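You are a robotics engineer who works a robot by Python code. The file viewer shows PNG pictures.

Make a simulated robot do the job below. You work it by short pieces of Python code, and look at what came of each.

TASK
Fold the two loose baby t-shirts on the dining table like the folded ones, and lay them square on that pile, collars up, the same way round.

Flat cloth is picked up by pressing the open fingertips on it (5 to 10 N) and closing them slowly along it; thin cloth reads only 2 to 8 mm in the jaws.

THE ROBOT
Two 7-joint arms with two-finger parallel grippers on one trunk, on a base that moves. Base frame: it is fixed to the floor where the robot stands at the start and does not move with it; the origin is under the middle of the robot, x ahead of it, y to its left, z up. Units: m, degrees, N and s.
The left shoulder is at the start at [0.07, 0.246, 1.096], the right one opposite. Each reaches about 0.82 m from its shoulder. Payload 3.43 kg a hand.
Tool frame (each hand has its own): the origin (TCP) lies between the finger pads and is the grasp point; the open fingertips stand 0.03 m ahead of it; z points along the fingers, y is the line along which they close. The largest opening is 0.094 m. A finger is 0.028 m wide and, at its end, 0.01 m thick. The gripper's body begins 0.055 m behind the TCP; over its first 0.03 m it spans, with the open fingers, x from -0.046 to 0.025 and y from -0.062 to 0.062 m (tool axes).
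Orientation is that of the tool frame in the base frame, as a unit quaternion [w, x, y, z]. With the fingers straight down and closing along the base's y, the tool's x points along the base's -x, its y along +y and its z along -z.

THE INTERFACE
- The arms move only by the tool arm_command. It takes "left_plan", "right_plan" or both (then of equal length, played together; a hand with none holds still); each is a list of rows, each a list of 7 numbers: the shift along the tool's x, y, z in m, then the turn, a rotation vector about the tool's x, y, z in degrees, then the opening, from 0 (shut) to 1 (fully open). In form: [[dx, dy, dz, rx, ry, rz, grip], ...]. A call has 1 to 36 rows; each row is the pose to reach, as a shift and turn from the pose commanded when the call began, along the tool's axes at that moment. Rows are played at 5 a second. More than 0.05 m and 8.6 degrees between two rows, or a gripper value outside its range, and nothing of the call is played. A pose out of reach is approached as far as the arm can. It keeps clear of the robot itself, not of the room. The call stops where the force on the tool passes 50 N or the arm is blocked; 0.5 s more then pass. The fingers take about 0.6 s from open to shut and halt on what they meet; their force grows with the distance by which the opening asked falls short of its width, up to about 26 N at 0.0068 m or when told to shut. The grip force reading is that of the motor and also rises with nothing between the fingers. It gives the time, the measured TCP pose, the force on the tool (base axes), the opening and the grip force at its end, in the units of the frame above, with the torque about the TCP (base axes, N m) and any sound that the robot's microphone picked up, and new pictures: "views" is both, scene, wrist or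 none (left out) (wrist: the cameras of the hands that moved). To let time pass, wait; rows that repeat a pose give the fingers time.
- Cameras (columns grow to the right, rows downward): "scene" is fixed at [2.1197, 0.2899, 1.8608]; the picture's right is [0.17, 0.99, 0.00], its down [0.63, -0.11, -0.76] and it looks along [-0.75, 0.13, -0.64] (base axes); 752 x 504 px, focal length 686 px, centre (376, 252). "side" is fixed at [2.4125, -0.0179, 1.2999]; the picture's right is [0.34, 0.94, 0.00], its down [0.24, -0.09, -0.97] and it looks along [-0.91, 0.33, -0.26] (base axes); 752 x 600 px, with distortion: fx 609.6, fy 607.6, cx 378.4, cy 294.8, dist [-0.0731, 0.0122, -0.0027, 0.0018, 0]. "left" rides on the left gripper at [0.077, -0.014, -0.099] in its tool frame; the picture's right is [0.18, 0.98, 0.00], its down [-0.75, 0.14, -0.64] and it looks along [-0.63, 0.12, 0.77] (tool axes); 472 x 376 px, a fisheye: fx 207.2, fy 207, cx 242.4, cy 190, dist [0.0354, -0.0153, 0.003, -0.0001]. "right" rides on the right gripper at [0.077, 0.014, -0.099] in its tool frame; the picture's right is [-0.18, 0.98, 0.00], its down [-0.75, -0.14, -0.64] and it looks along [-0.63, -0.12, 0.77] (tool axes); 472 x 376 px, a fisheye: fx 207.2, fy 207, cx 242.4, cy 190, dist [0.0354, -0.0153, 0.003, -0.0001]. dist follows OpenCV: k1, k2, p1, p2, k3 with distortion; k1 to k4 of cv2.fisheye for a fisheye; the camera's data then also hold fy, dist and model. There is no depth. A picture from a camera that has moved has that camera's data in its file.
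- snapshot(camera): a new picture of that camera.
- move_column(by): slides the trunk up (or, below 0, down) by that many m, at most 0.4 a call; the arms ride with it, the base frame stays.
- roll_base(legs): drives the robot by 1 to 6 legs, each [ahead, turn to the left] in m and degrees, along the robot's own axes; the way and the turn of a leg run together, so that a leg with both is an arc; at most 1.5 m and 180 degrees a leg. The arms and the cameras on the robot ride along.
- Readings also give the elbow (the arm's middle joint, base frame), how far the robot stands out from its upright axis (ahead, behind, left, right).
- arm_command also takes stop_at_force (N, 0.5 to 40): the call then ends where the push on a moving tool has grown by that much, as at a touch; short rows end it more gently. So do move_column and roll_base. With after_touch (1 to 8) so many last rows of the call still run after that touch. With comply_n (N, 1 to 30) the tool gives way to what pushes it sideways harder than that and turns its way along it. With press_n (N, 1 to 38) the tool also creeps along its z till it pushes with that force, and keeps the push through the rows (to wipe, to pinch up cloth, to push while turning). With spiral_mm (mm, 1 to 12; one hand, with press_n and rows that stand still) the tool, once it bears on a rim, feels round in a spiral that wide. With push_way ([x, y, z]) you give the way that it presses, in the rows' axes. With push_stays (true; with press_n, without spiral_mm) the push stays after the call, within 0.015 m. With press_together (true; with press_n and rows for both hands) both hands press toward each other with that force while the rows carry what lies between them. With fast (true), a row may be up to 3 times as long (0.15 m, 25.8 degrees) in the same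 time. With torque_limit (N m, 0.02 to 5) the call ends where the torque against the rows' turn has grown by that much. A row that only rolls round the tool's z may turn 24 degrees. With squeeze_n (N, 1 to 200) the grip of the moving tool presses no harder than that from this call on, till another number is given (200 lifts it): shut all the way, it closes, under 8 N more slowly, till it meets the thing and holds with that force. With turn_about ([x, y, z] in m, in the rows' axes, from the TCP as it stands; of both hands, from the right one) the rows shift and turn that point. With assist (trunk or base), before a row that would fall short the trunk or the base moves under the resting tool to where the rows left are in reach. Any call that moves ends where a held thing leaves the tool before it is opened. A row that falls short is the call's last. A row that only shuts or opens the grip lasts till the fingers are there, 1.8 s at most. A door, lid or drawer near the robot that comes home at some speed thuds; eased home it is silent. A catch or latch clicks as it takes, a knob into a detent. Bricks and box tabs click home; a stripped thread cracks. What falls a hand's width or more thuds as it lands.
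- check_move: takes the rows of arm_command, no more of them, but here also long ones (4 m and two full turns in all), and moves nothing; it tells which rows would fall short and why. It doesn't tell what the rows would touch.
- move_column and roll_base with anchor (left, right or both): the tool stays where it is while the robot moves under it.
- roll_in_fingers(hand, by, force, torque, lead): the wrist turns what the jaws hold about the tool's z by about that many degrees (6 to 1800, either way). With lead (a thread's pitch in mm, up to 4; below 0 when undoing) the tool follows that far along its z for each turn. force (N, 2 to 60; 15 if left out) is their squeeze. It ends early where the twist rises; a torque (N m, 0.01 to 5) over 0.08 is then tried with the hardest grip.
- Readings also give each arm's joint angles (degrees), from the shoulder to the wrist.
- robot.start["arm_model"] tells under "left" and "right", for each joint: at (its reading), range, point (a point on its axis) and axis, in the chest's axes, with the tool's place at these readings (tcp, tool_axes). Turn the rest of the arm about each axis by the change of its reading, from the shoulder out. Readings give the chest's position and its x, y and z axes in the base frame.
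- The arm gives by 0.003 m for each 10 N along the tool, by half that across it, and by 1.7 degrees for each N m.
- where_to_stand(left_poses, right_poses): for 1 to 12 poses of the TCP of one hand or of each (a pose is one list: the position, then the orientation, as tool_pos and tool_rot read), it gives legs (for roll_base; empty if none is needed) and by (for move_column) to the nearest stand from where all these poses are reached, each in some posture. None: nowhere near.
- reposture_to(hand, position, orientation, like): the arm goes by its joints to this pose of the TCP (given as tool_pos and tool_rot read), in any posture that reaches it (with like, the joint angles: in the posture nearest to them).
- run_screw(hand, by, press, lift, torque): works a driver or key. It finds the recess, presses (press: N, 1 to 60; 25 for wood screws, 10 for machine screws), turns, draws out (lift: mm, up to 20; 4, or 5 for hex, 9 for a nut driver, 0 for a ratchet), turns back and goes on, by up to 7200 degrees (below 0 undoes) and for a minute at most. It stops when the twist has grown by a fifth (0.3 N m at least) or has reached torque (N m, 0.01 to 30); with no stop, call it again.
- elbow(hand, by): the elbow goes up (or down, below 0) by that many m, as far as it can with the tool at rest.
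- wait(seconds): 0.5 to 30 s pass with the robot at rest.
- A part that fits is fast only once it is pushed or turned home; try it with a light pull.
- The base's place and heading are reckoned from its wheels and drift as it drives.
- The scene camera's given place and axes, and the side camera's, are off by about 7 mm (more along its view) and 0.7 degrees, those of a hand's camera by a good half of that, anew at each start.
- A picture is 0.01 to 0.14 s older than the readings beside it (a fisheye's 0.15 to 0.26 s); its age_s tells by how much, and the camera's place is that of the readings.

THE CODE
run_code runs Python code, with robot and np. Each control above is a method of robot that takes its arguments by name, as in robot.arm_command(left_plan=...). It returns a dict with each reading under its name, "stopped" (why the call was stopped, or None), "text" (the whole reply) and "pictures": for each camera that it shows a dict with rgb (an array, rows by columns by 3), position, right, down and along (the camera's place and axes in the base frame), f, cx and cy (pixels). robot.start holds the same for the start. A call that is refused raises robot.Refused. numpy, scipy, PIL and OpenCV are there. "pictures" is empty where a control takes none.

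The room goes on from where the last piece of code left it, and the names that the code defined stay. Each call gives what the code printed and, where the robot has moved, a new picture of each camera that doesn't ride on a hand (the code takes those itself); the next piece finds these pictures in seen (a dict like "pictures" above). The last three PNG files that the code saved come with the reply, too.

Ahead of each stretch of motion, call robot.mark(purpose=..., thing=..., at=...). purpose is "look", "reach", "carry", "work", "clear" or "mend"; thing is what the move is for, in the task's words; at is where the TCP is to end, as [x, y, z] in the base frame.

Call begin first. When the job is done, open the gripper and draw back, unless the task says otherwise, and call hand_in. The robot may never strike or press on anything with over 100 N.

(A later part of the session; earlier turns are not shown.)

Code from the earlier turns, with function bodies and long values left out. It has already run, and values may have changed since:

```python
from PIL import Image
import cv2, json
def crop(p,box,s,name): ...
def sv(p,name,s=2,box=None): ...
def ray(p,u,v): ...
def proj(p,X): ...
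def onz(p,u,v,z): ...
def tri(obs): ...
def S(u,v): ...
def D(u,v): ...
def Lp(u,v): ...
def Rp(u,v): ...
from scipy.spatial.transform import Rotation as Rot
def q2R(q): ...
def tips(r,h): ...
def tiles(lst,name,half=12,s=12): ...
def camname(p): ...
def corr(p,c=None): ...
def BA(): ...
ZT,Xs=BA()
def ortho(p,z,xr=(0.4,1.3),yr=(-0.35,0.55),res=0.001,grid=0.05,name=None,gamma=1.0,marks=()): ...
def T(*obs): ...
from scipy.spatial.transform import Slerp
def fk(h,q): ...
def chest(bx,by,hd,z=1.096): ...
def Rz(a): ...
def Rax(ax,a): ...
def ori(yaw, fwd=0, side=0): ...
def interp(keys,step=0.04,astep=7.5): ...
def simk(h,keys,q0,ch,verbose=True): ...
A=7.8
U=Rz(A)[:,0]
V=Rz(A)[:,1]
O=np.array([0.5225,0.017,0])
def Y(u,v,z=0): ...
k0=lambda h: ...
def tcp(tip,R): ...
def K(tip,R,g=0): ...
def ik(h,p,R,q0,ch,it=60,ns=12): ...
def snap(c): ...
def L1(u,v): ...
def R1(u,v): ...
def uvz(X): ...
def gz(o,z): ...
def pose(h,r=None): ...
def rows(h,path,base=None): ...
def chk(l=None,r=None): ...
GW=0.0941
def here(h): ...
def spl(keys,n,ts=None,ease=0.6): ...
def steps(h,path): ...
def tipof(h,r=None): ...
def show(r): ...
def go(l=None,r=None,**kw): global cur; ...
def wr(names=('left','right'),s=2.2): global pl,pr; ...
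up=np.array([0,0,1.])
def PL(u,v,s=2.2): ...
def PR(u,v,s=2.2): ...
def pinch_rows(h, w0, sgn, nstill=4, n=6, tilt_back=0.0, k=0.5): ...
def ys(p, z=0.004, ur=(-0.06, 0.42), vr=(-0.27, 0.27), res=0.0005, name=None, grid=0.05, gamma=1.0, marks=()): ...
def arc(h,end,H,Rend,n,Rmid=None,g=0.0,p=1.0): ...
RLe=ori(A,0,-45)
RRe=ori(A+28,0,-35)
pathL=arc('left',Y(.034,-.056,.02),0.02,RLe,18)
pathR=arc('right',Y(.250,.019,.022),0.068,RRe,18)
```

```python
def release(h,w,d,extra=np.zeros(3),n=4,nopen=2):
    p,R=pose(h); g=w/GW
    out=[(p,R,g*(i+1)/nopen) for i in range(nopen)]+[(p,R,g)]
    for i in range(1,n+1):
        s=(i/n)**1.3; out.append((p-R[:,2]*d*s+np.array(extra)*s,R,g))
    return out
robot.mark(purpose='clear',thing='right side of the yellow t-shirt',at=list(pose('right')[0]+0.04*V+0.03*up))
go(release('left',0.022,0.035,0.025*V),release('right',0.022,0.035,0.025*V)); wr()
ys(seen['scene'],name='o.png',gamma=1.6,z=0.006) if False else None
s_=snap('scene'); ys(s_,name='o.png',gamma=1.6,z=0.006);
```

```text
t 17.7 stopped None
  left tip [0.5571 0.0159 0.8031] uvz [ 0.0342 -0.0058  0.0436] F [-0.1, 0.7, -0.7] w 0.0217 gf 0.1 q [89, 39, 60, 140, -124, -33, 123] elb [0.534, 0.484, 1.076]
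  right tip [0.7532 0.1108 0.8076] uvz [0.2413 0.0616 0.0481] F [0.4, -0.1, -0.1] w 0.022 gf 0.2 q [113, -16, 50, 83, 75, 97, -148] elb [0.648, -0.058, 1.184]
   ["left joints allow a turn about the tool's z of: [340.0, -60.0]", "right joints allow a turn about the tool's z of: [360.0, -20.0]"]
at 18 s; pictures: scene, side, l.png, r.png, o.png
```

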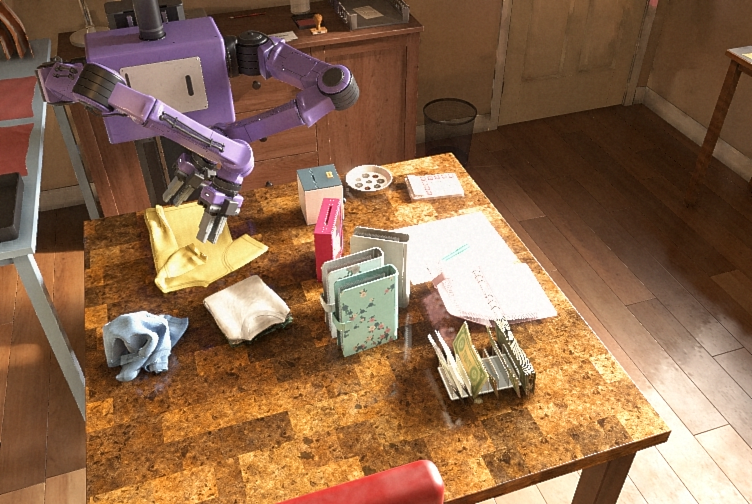

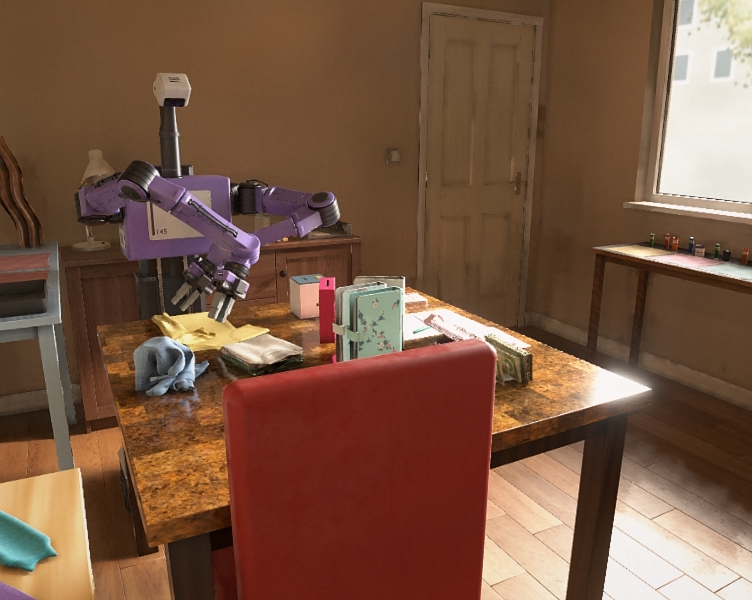

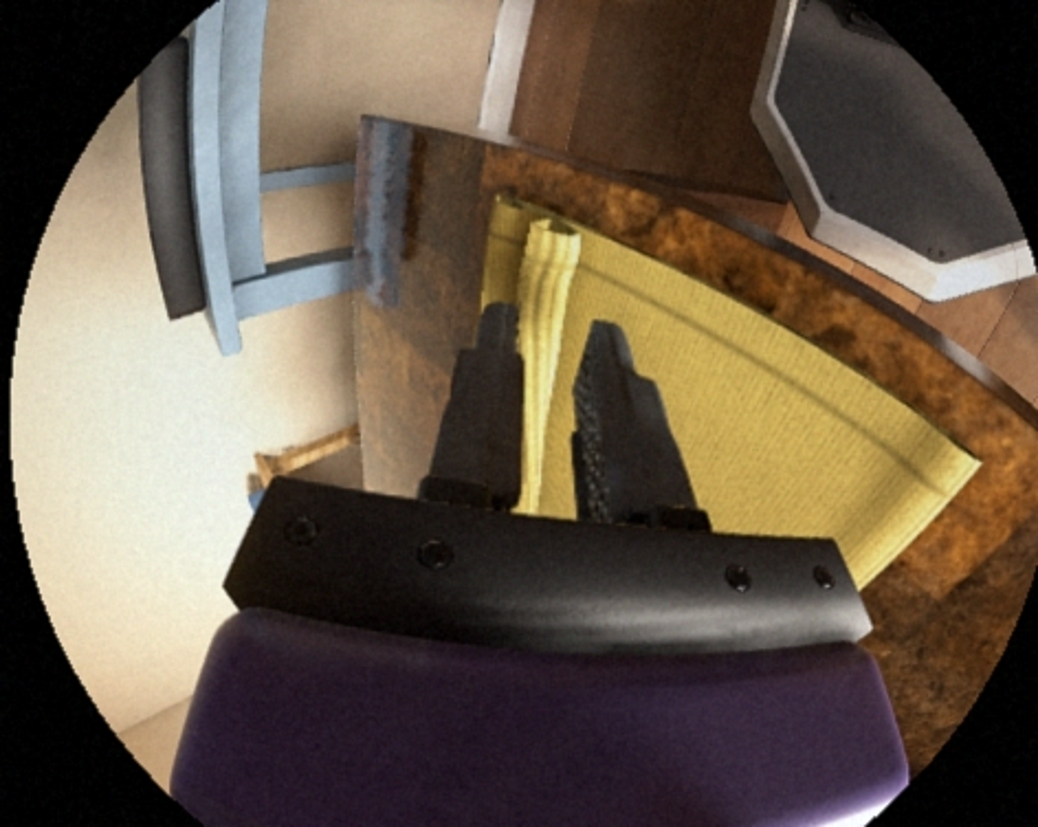

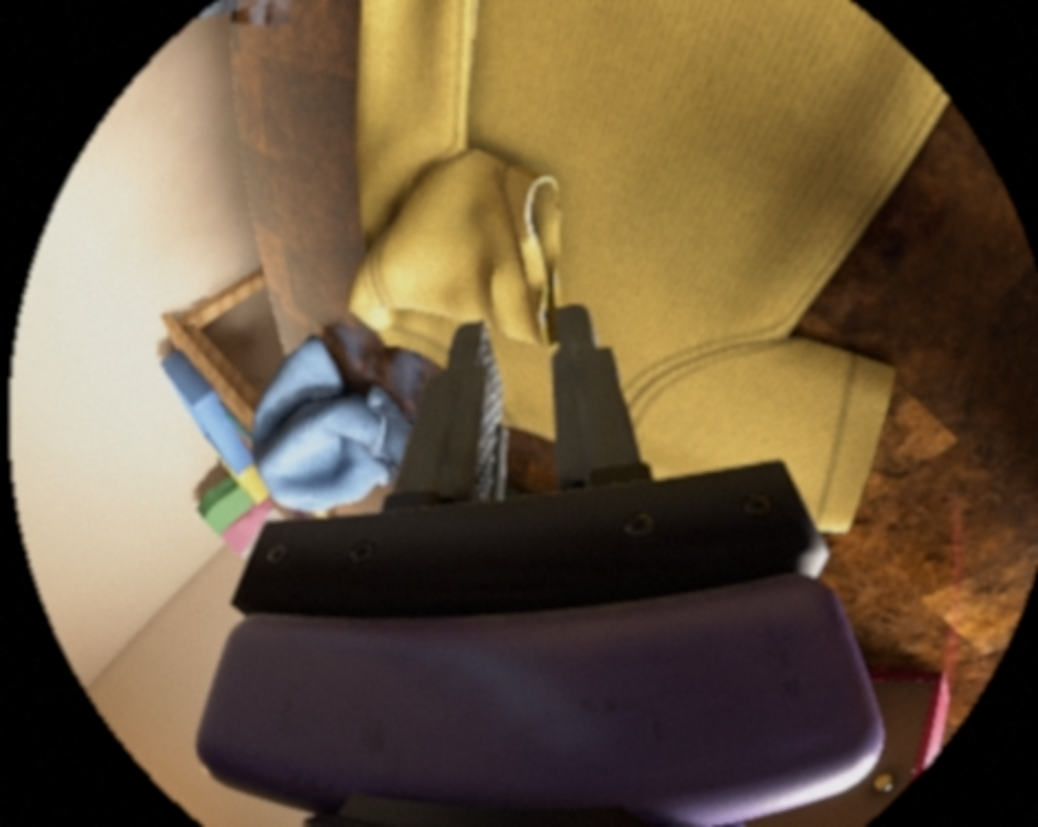

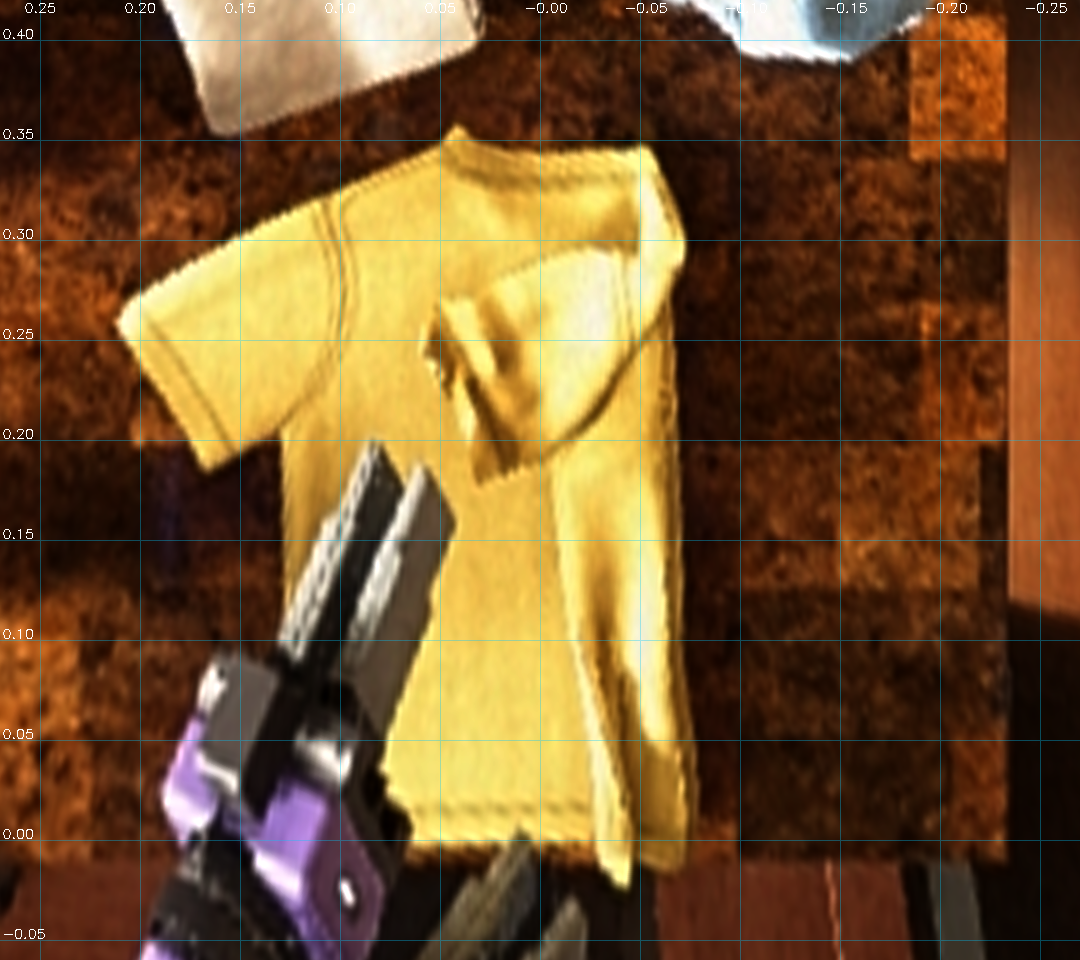

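```python
sd_=snap('side'); sv(s_,'a.png',8,(130,190,280,300)); sv(sd_,'b.png',9,(140,290,280,365)); sv(pl,'l.png',8,(200,75,320,190))
RL2=ori(A,0,-3); RR2=ori(A+30,0,-3)
chk([K(Y(.035,.114,.03),RL2),K(Y(.035,.114),RL2),K(Y(.035,.07,.035),ori(A,0,20)),K(Y(.035,.04,.02),ori(A,0,45))],
    [K(Y(.243,.185,.03),RR2),K(Y(.243,.185),RR2),K(Y(.25,.07,.09),ori(A,0,15)),K(Y(.25,-.04,.025),ori(A-28,0,40))]);
```

```text
every row is in reach
at 18 s; pictures: scene, side, a.png, b.png, l.png
```

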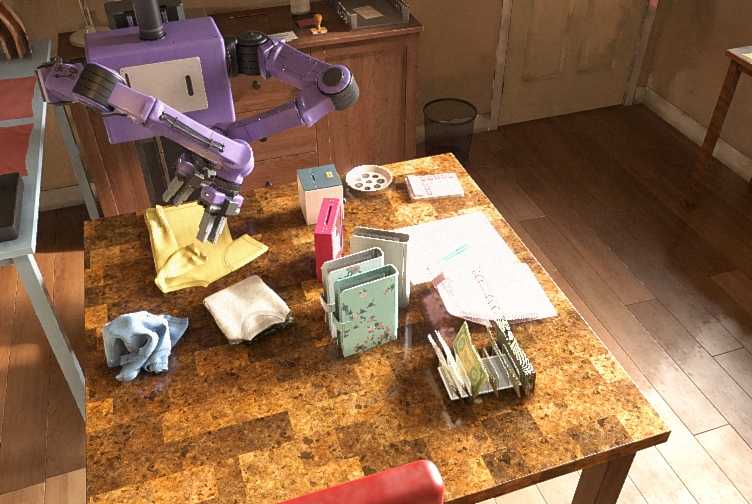

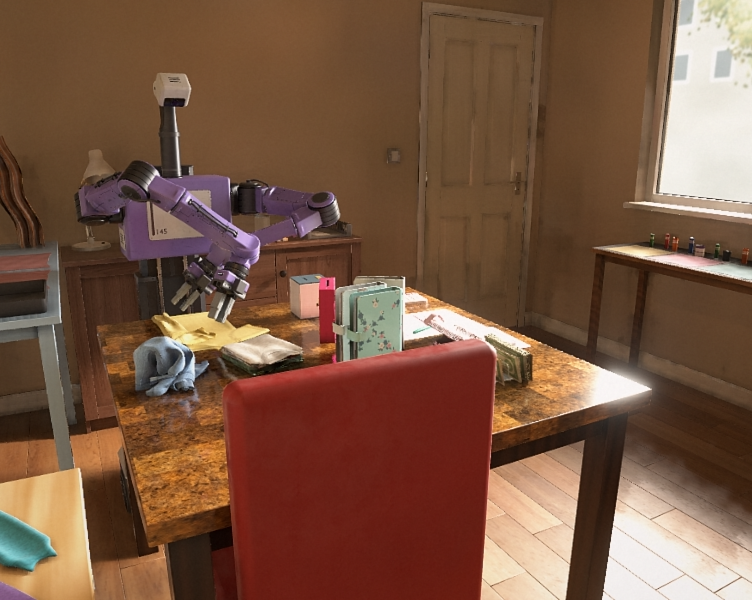

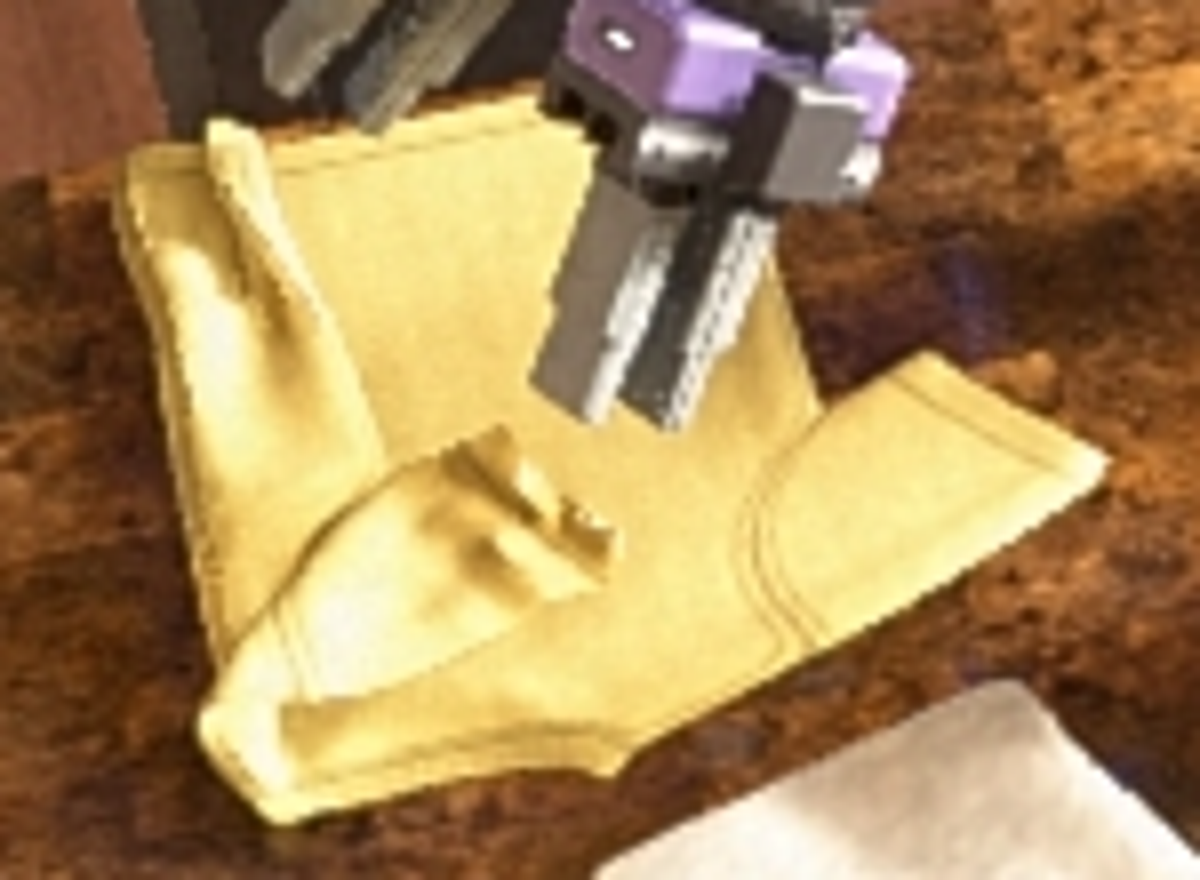

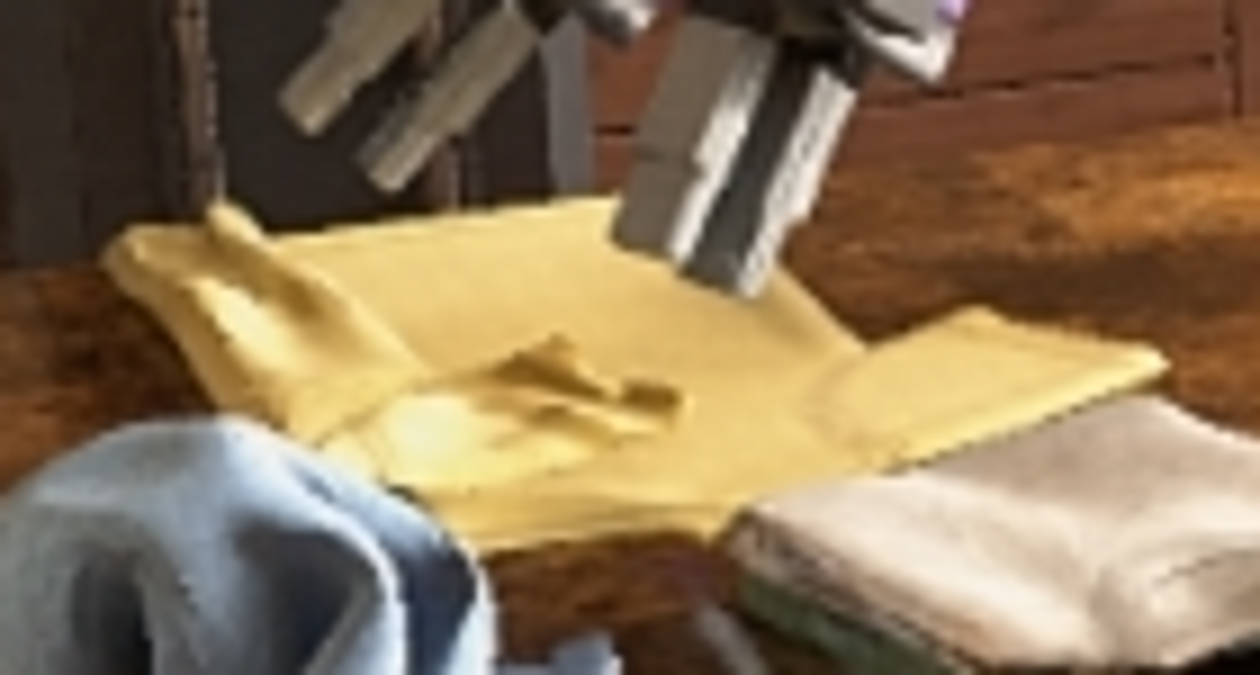

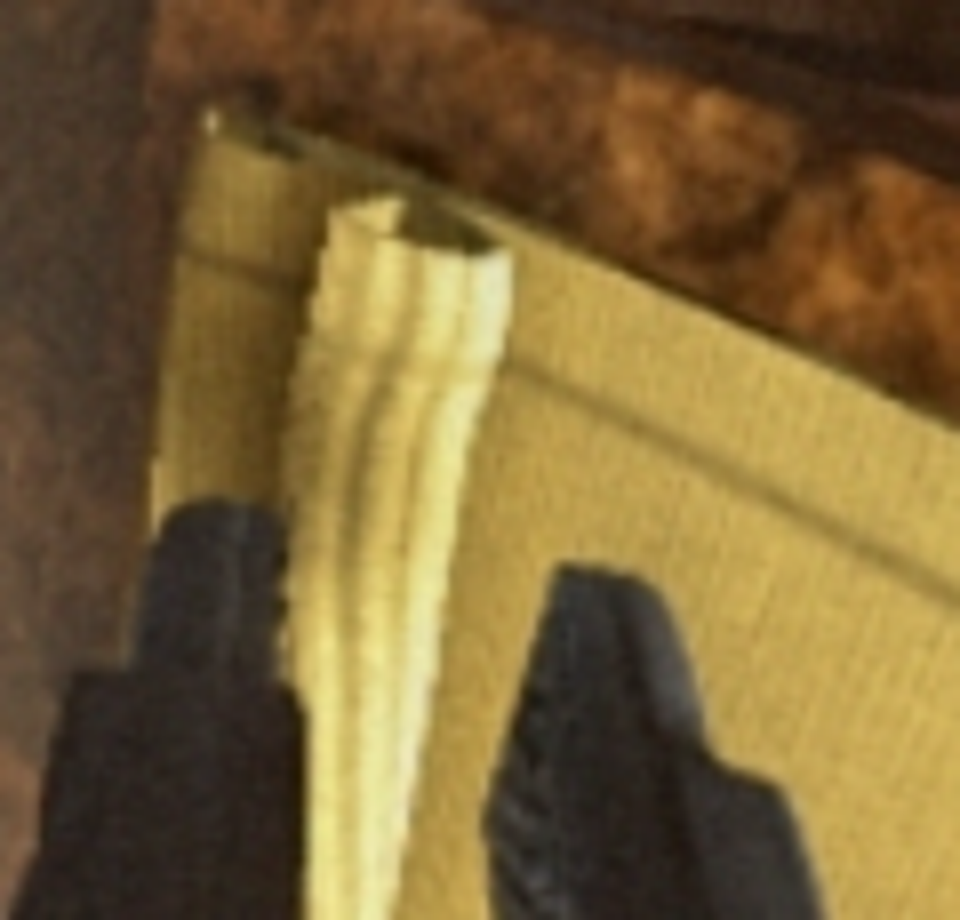

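```python
w0=0.031; g0=w0/GW
pL=Y(.033,.1145); pR=Y(.2415,.186)
pathL=spl([here('left'),K(Y(.033,.085,.04),ori(A,0,-15),g0),K(pL+0.02*up,RL2,g0)],10)
pathR=spl([here('right'),K(Y(.241,.16,.04),ori(A+30,0,-10),g0),K(pR+0.02*up,RR2,g0)],10)
print(steps('left',pathL),steps('right',pathR))
if 'every row' in chk(pathL,pathR):
    robot.mark(purpose='reach',thing='yellow t-shirt: left hem edge and left sleeve',at=list(tcp(pR,RR2)))
    go(pathL,pathR); wr()
```

```text
(np.float64(0.016), np.float64(6.5)) (np.float64(0.017), np.float64(5.0))
every row is in reach
t 20.5 stopped None
  left tip [0.5399 0.1355 0.7788] uvz [0.0333 0.115  0.0193] F [-0.1, -0.4, 0.2] w 0.0318 gf 0.0 q [115, 24, 51, 141, -82, -61, 127] elb [0.563, 0.419, 1.194]
  right tip [0.7368 0.234  0.7789] uvz [0.2418 0.1859 0.0195] F [0.1, -0.1, 0.3] w 0.0308 gf 0.1 q [97, -14, 63, 66, 83, 83, -157] elb [0.666, -0.064, 1.117]
   ["left joints allow a turn about the tool's z of: [300.0, -90.0]", "right joints allow a turn about the tool's z of: [330.0, -10.0]"]
at 20 s; pictures: scene, side, l.png, r.png
```

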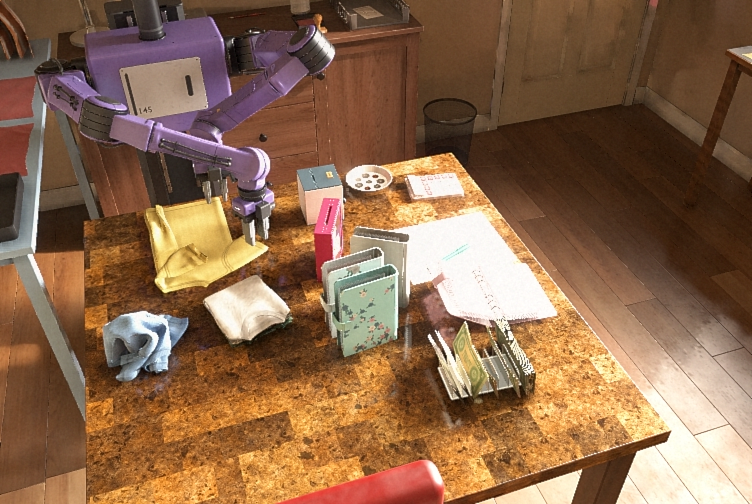

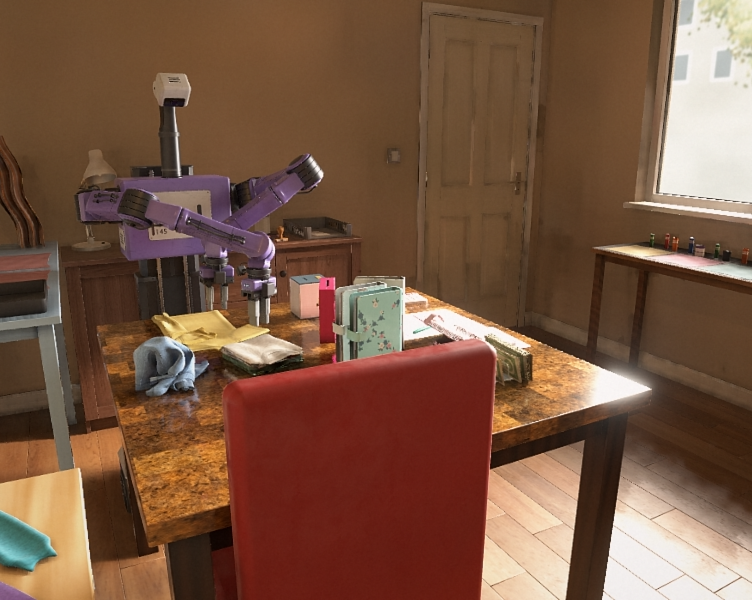

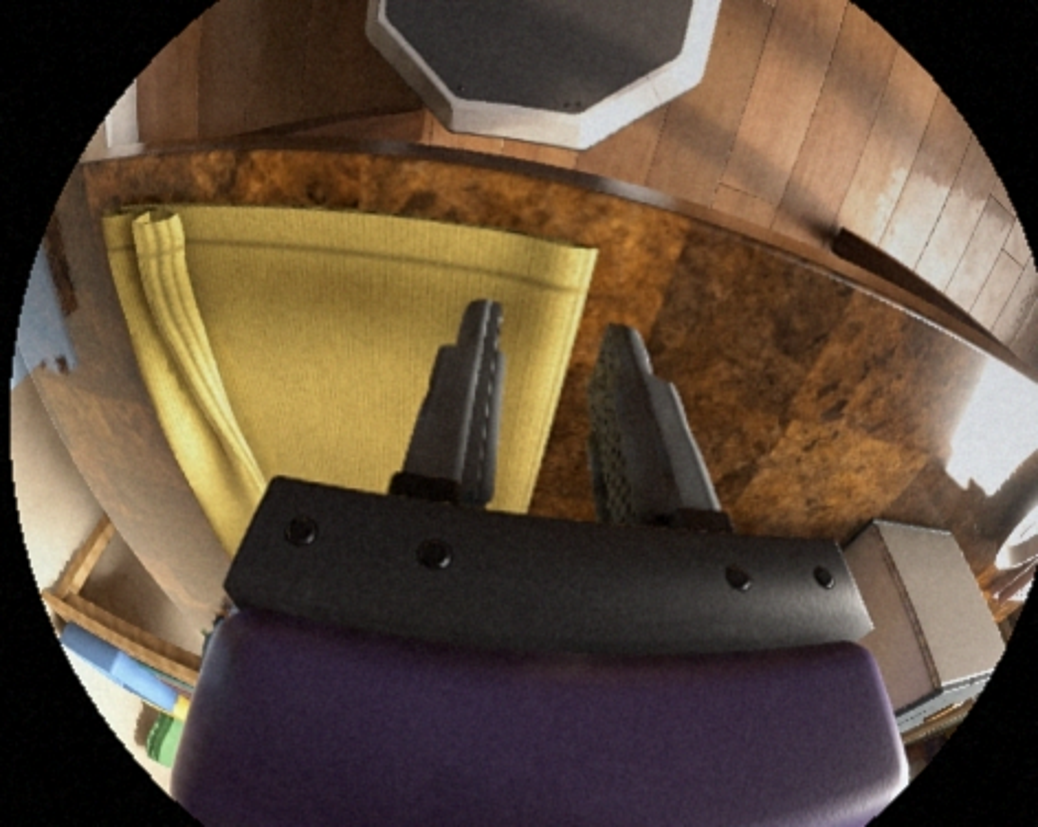

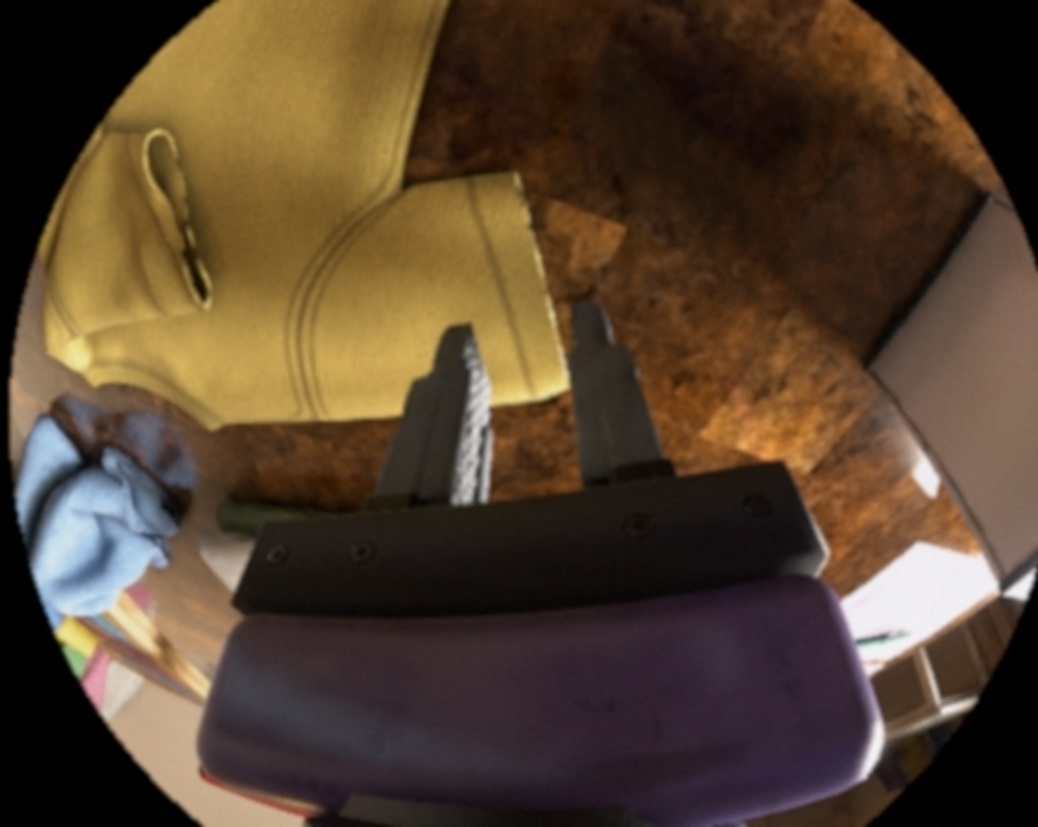

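```python
m={n:uvz(gz(o,ZT+0.005)) for n,o in [('hemL',PL(599,249)),('edge',PL(575,330)),('cufftop',PR(572,386)),('cuffbot',PR(520,171))]}; print(m)
n_=np.array([-0.5,0.866]); ct=m['cufftop'][:2]; cb=m['cuffbot'][:2]; c_=(cb-ct)/np.linalg.norm(cb-ct)
e=ct+0.028*c_-0.013*n_; pR=Y(*e); pL=Y(.033,m['edge'][1]-0.012); print(uvz(pL),uvz(pR))
def pinch_rows(h,w0,sgn,nstill=3,n=5,k=0.5,wend=0.005):
    p,R=pose(h); y=R[:,1].copy(); y[2]=0; y/=np.linalg.norm(y)
    ws=[w0]*(nstill+1)+list(np.linspace(w0,0.012,n)[1:])+[0.0,0.0]
    out=[]
    for i,w in enumerate(ws):
        wl=0.4*w+0.6*ws[min(i+1,len(ws)-1)]
        out.append((p+sgn*y*k*(w0-max(wl,wend)),R,w/GW))
    return out
go(spl([here('left'),K(pL+0.006*up,RL2,g0)],2),spl([here('right'),K(pR+0.006*up,RR2,g0)],2))
go(pinch_rows('left',w0,-1),pinch_rows('right',w0,-1),press_n=6); wr()
s_=snap('scene'); ys(s_,name='o.png',gamma=1.6,z=0.006);
```

```text
{'hemL': array([-0.0019,  0.1271,  0.005 ]), 'edge': array([0.0296, 0.1266, 0.005 ]), 'cufftop': array([0.2588, 0.2077, 0.005 ]), 'cuffbot': array([0.1879, 0.1621, 0.005 ])}
[0.033  0.1146 0.    ] [0.2418 0.1813 0.    ]
t 21.4 stopped None
  left tip [0.5388 0.1347 0.7657] uvz [0.0322 0.1144 0.0062] F [-0.3, -0.3, 0.0] w 0.0318 gf 0.1 q [112, 23, 50, 140, -85, -61, 128] elb [0.569, 0.4169, 1.182]
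  right tip [0.7372 0.2292 0.7657] uvz [0.2416 0.1811 0.0062] F [0.0, 0.1, 0.3] w 0.0308 gf 0.1 q [96, -13, 63, 66, 82, 82, -157] elb [0.668, -0.067, 1.109]
   ["left joints allow a turn about the tool's z of: [300.0, -40.0]", "right joints allow a turn about the tool's z of: [360.0, -10.0]"]
t 28.5 stopped None
  left tip [0.5404 0.1214 0.7618] uvz [0.0319 0.101  0.0023] F [0.6, 0.9, 6.5] w 0.0038 gf 5.9 q [111, 20, 51, 138, -85, -60, 129] elb [0.577, 0.403, 1.179]
  right tip [0.745  0.2193 0.7627] uvz [0.2479 0.1702 0.0032] F [-0.3, 0.3, 5.0] w 0.0038 gf 7.8 q [95, -11, 62, 67, 82, 81, -157] elb [0.673, -0.076, 1.108]
   ["left joints allow a turn about the tool's z of: [300.0, -40.0]", "right joints allow a turn about the tool's z of: [360.0, -10.0]"]
at 28 s; pictures: scene, side, l.png, r.png, o.png
```

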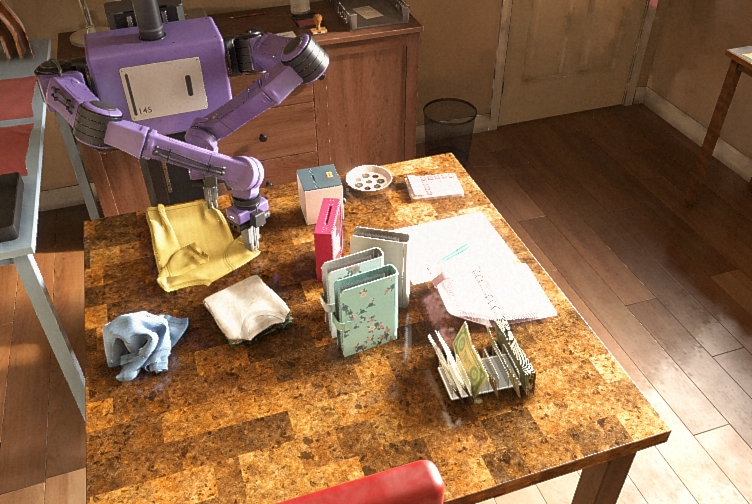

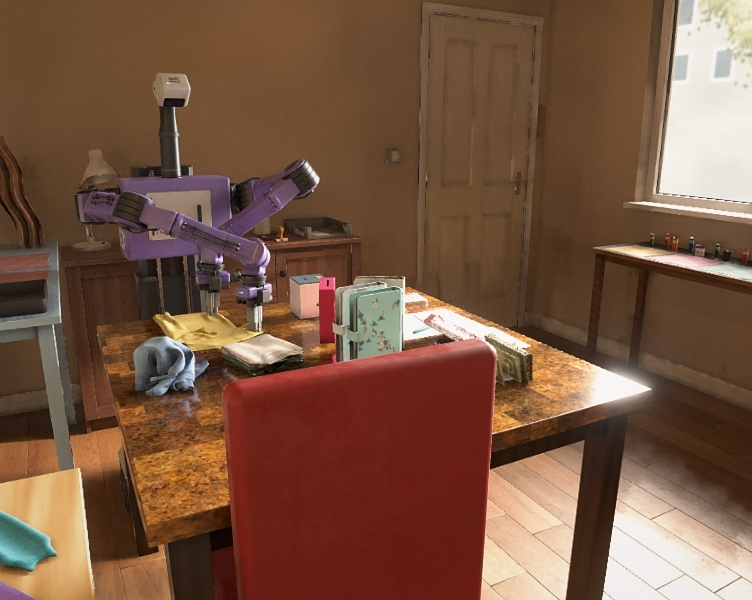

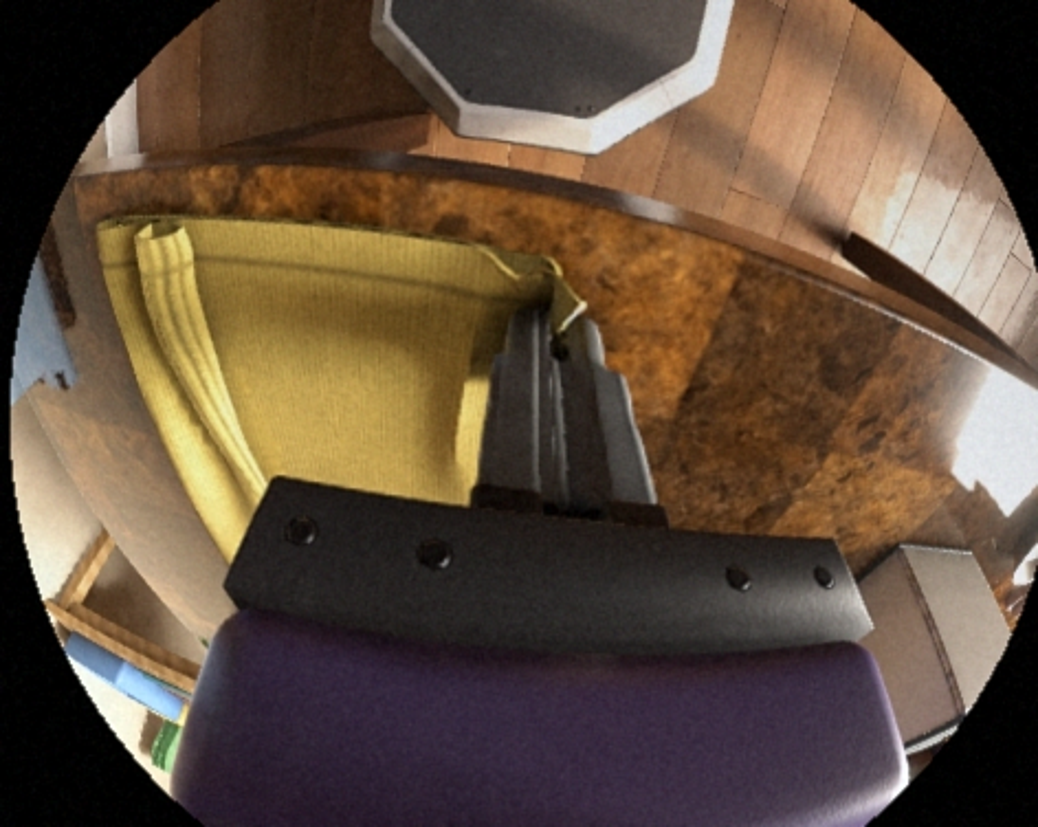

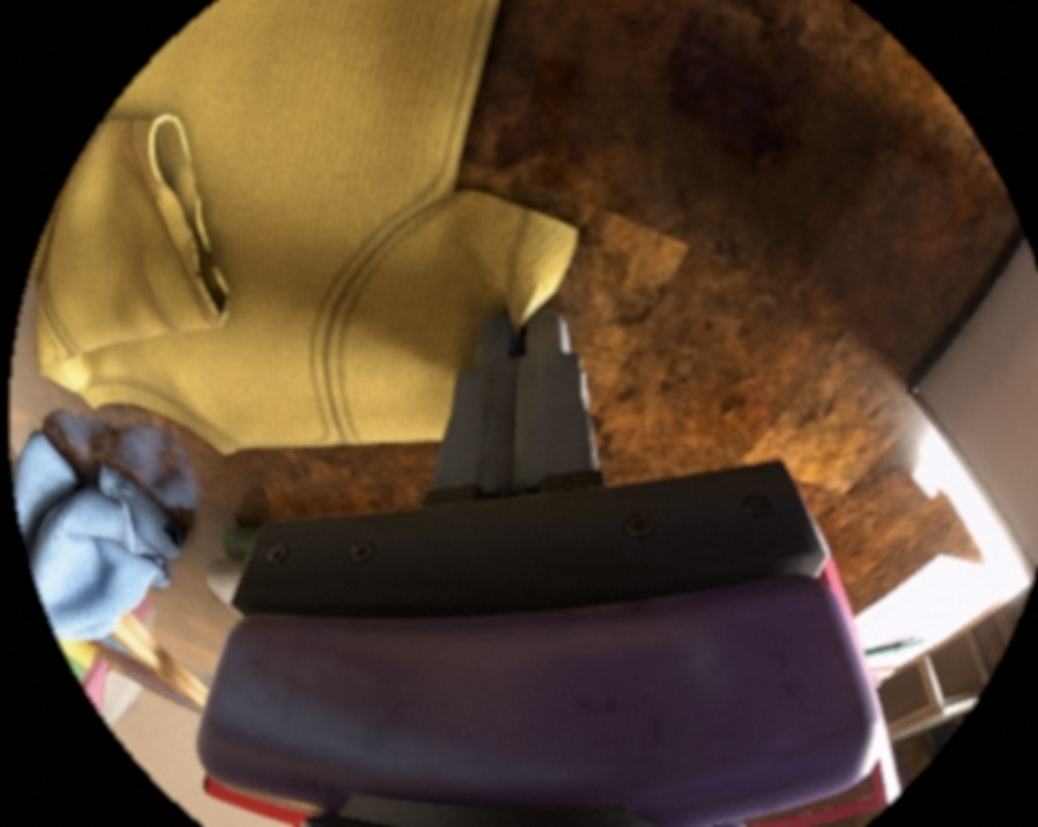

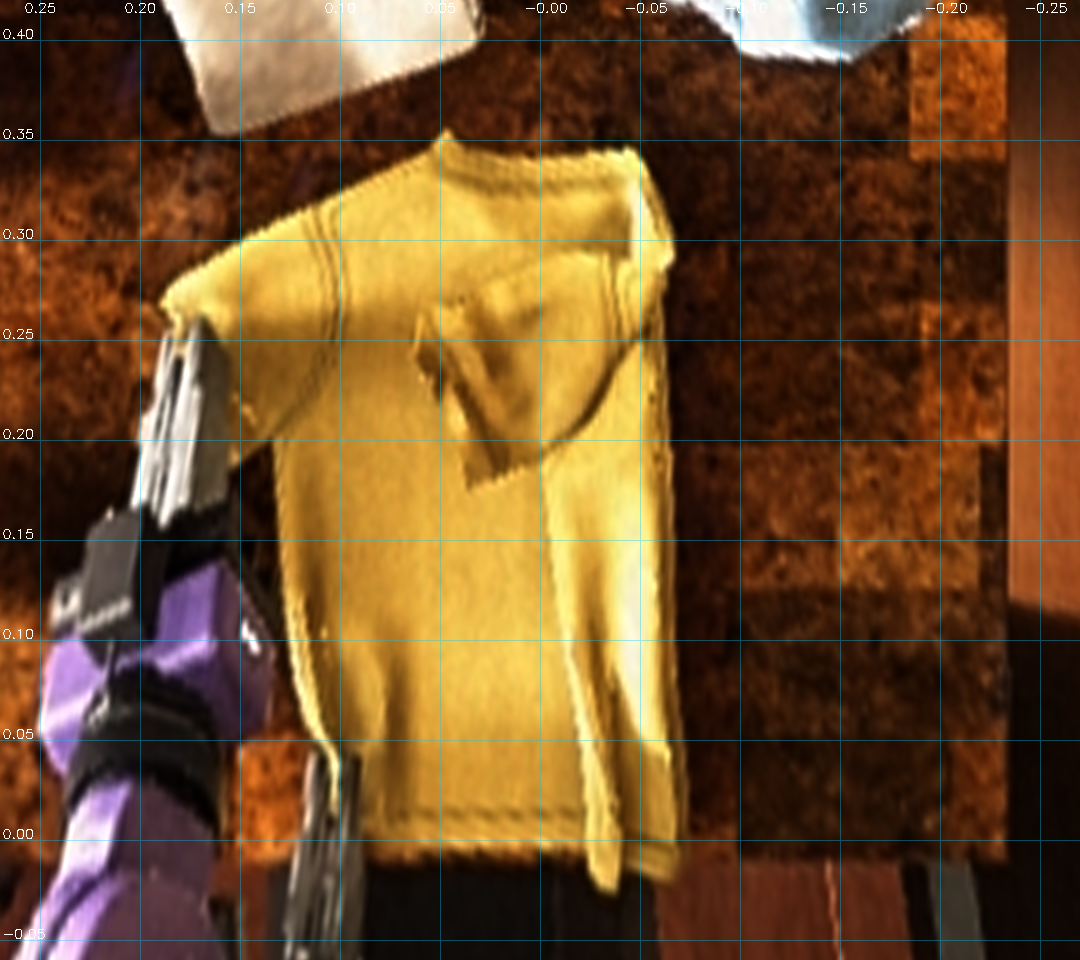

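```python
RLe=ori(A,0,48); RRe=ori(A-26,0,45)
pathL=arc('left',Y(.032,.041,.021),0.02,RLe,18)
pathR=arc('right',Y(.252,-.016,.03),0.062,RRe,18)
print(steps('left',pathL),steps('right',pathR))
if 'every row' in chk(pathL,pathR):
    robot.mark(purpose='work',thing='fold the left side of the yellow t-shirt in',at=list(pathR[-1][0]))
    go(pathL,pathR); wr()
    s_=snap('scene'); ys(s_,name='o.png',gamma=1.6,z=0.008);
```

```text
(np.float64(0.01), np.float64(4.2)) (np.float64(0.026), np.float64(6.0))
every row is in reach
t 33.4 stopped None
  left tip [0.5489 0.0614 0.7782] uvz [0.0322 0.0404 0.0188] F [-0.9, -0.3, -0.6] w 0.0032 gf 4.0 q [93, -24, 60, 90, -23, -132, 156] elb [0.602, 0.187, 1.096]
  right tip [0.7746 0.0348 0.7871] uvz [ 0.2522 -0.0166  0.0276] F [0.9, -0.6, 0.1] w 0.0035 gf 7.5 q [83, 60, 70, 121, 60, 30, -91] elb [0.619, -0.406, 1.065]
   ["left joints allow a turn about the tool's z of: [350.0, -10.0]", "right joints allow a turn about the tool's z of: [300.0, -260.0]"]
at 33 s; pictures: scene, side, l.png, r.png, o.png
```

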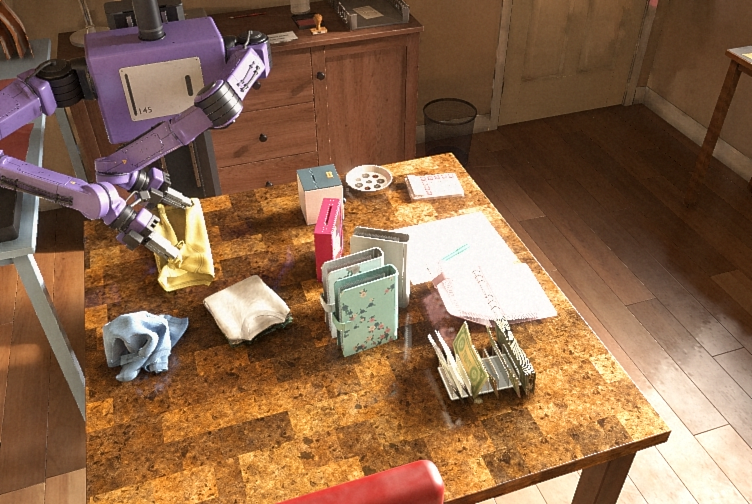

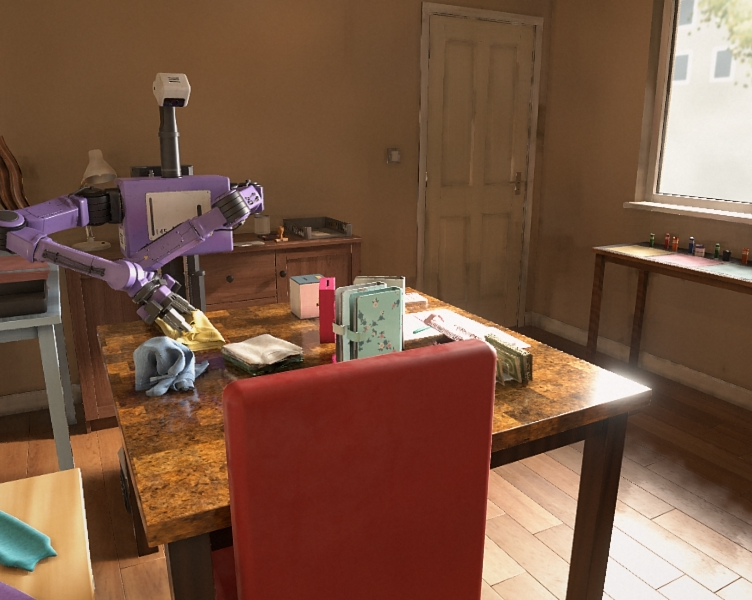

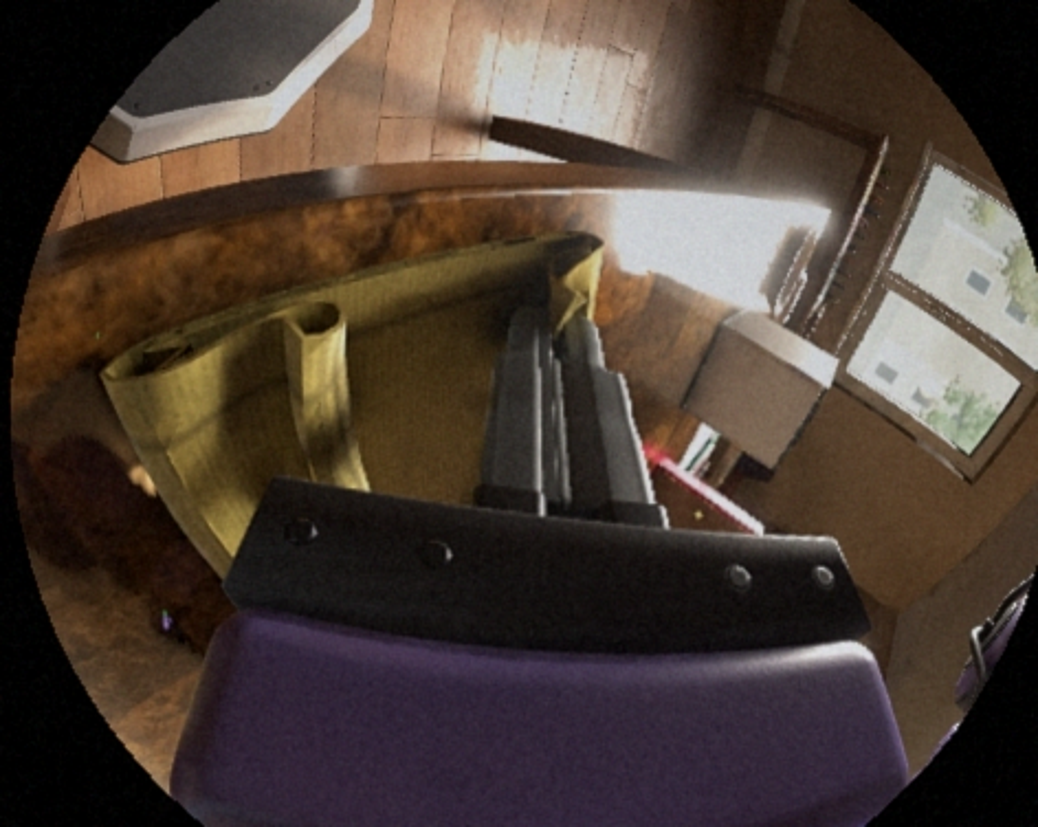

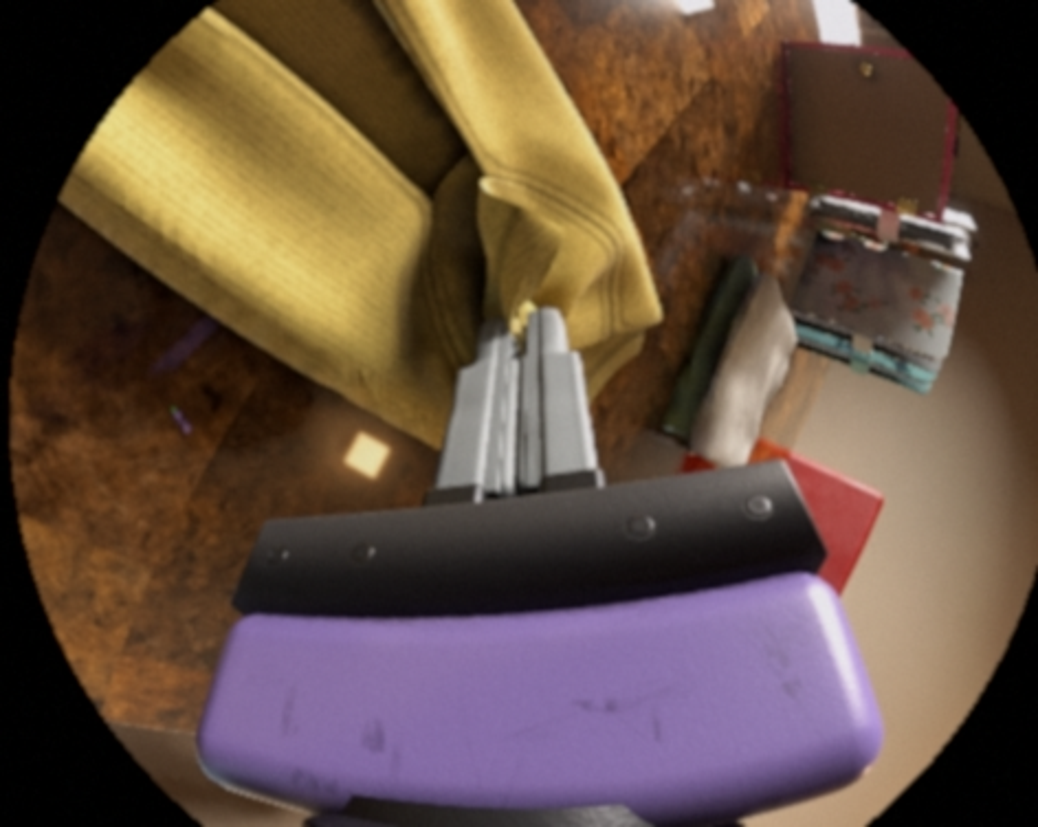

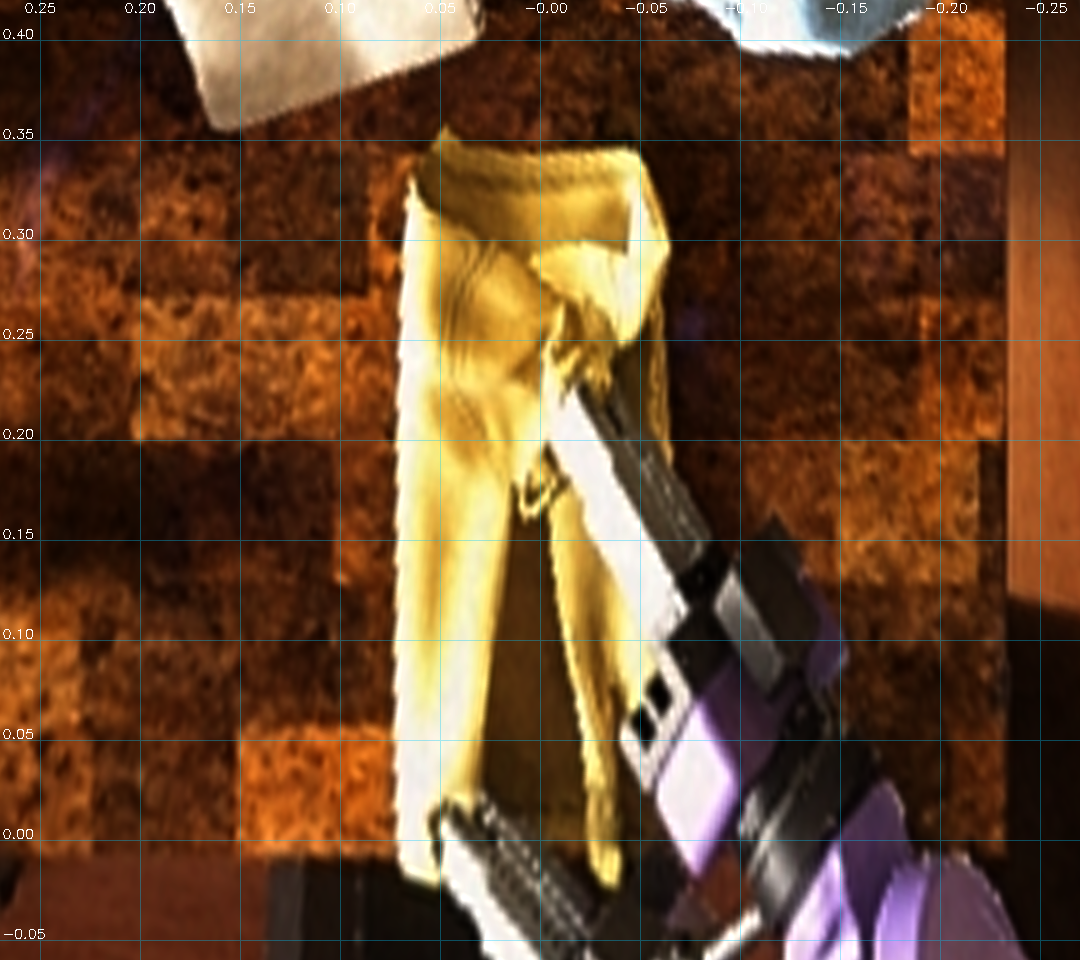

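```python
def rel2(h,w,tip_end,Rend,n=4):
    p,R=pose(h); g=w/GW
    return [(p,R,g*0.6),(p,R,g),(p,R,g)]+spl([(p,R,g),K(tip_end,Rend,g)],n,ease=0.3)
pathL=rel2('left',0.02,Y(.032,.008,.045),ori(A,0,32))
tR=tipof('right'); RR=pose('right')[1]
pathR=rel2('right',0.02,tR-0.035*RR[:,2]-0.015*V,RR)
print(steps('left',pathL),steps('right',pathR))
if 'every row' in chk(pathL,pathR):
    robot.mark(purpose='clear',thing='left side of the yellow t-shirt',at=list(pathR[-1][0]))
    go(pathL,pathR); wr()
    s_=snap('scene'); ys(s_,name='o.png',gamma=1.6,z=0.01);
```

```text
(np.float64(0.012), np.float64(4.8)) (np.float64(0.014), np.float64(0.0))
every row is in reach
t 35.3 stopped None
  left tip [0.5535 0.0293 0.8053] uvz [0.0324 0.008  0.0458] F [-0.4, 0.2, -0.3] w 0.0203 gf 0.1 q [92, -15, 72, 99, -34, -128, 156] elb [0.612, 0.228, 1.098]
  right tip [ 0.7691 -0.0037  0.8119] uvz [ 0.2415 -0.0539  0.0524] F [0.8, -0.4, 0.2] w 0.0196 gf 0.0 q [87, 69, 69, 126, 70, 31, -103] elb [0.585, -0.437, 1.08]
   ["left joints allow a turn about the tool's z of: [350.0, -30.0]", "right joints allow a turn about the tool's z of: [280.0, -260.0]"]
at 35 s; pictures: scene, side, l.png, r.png, o.png
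```

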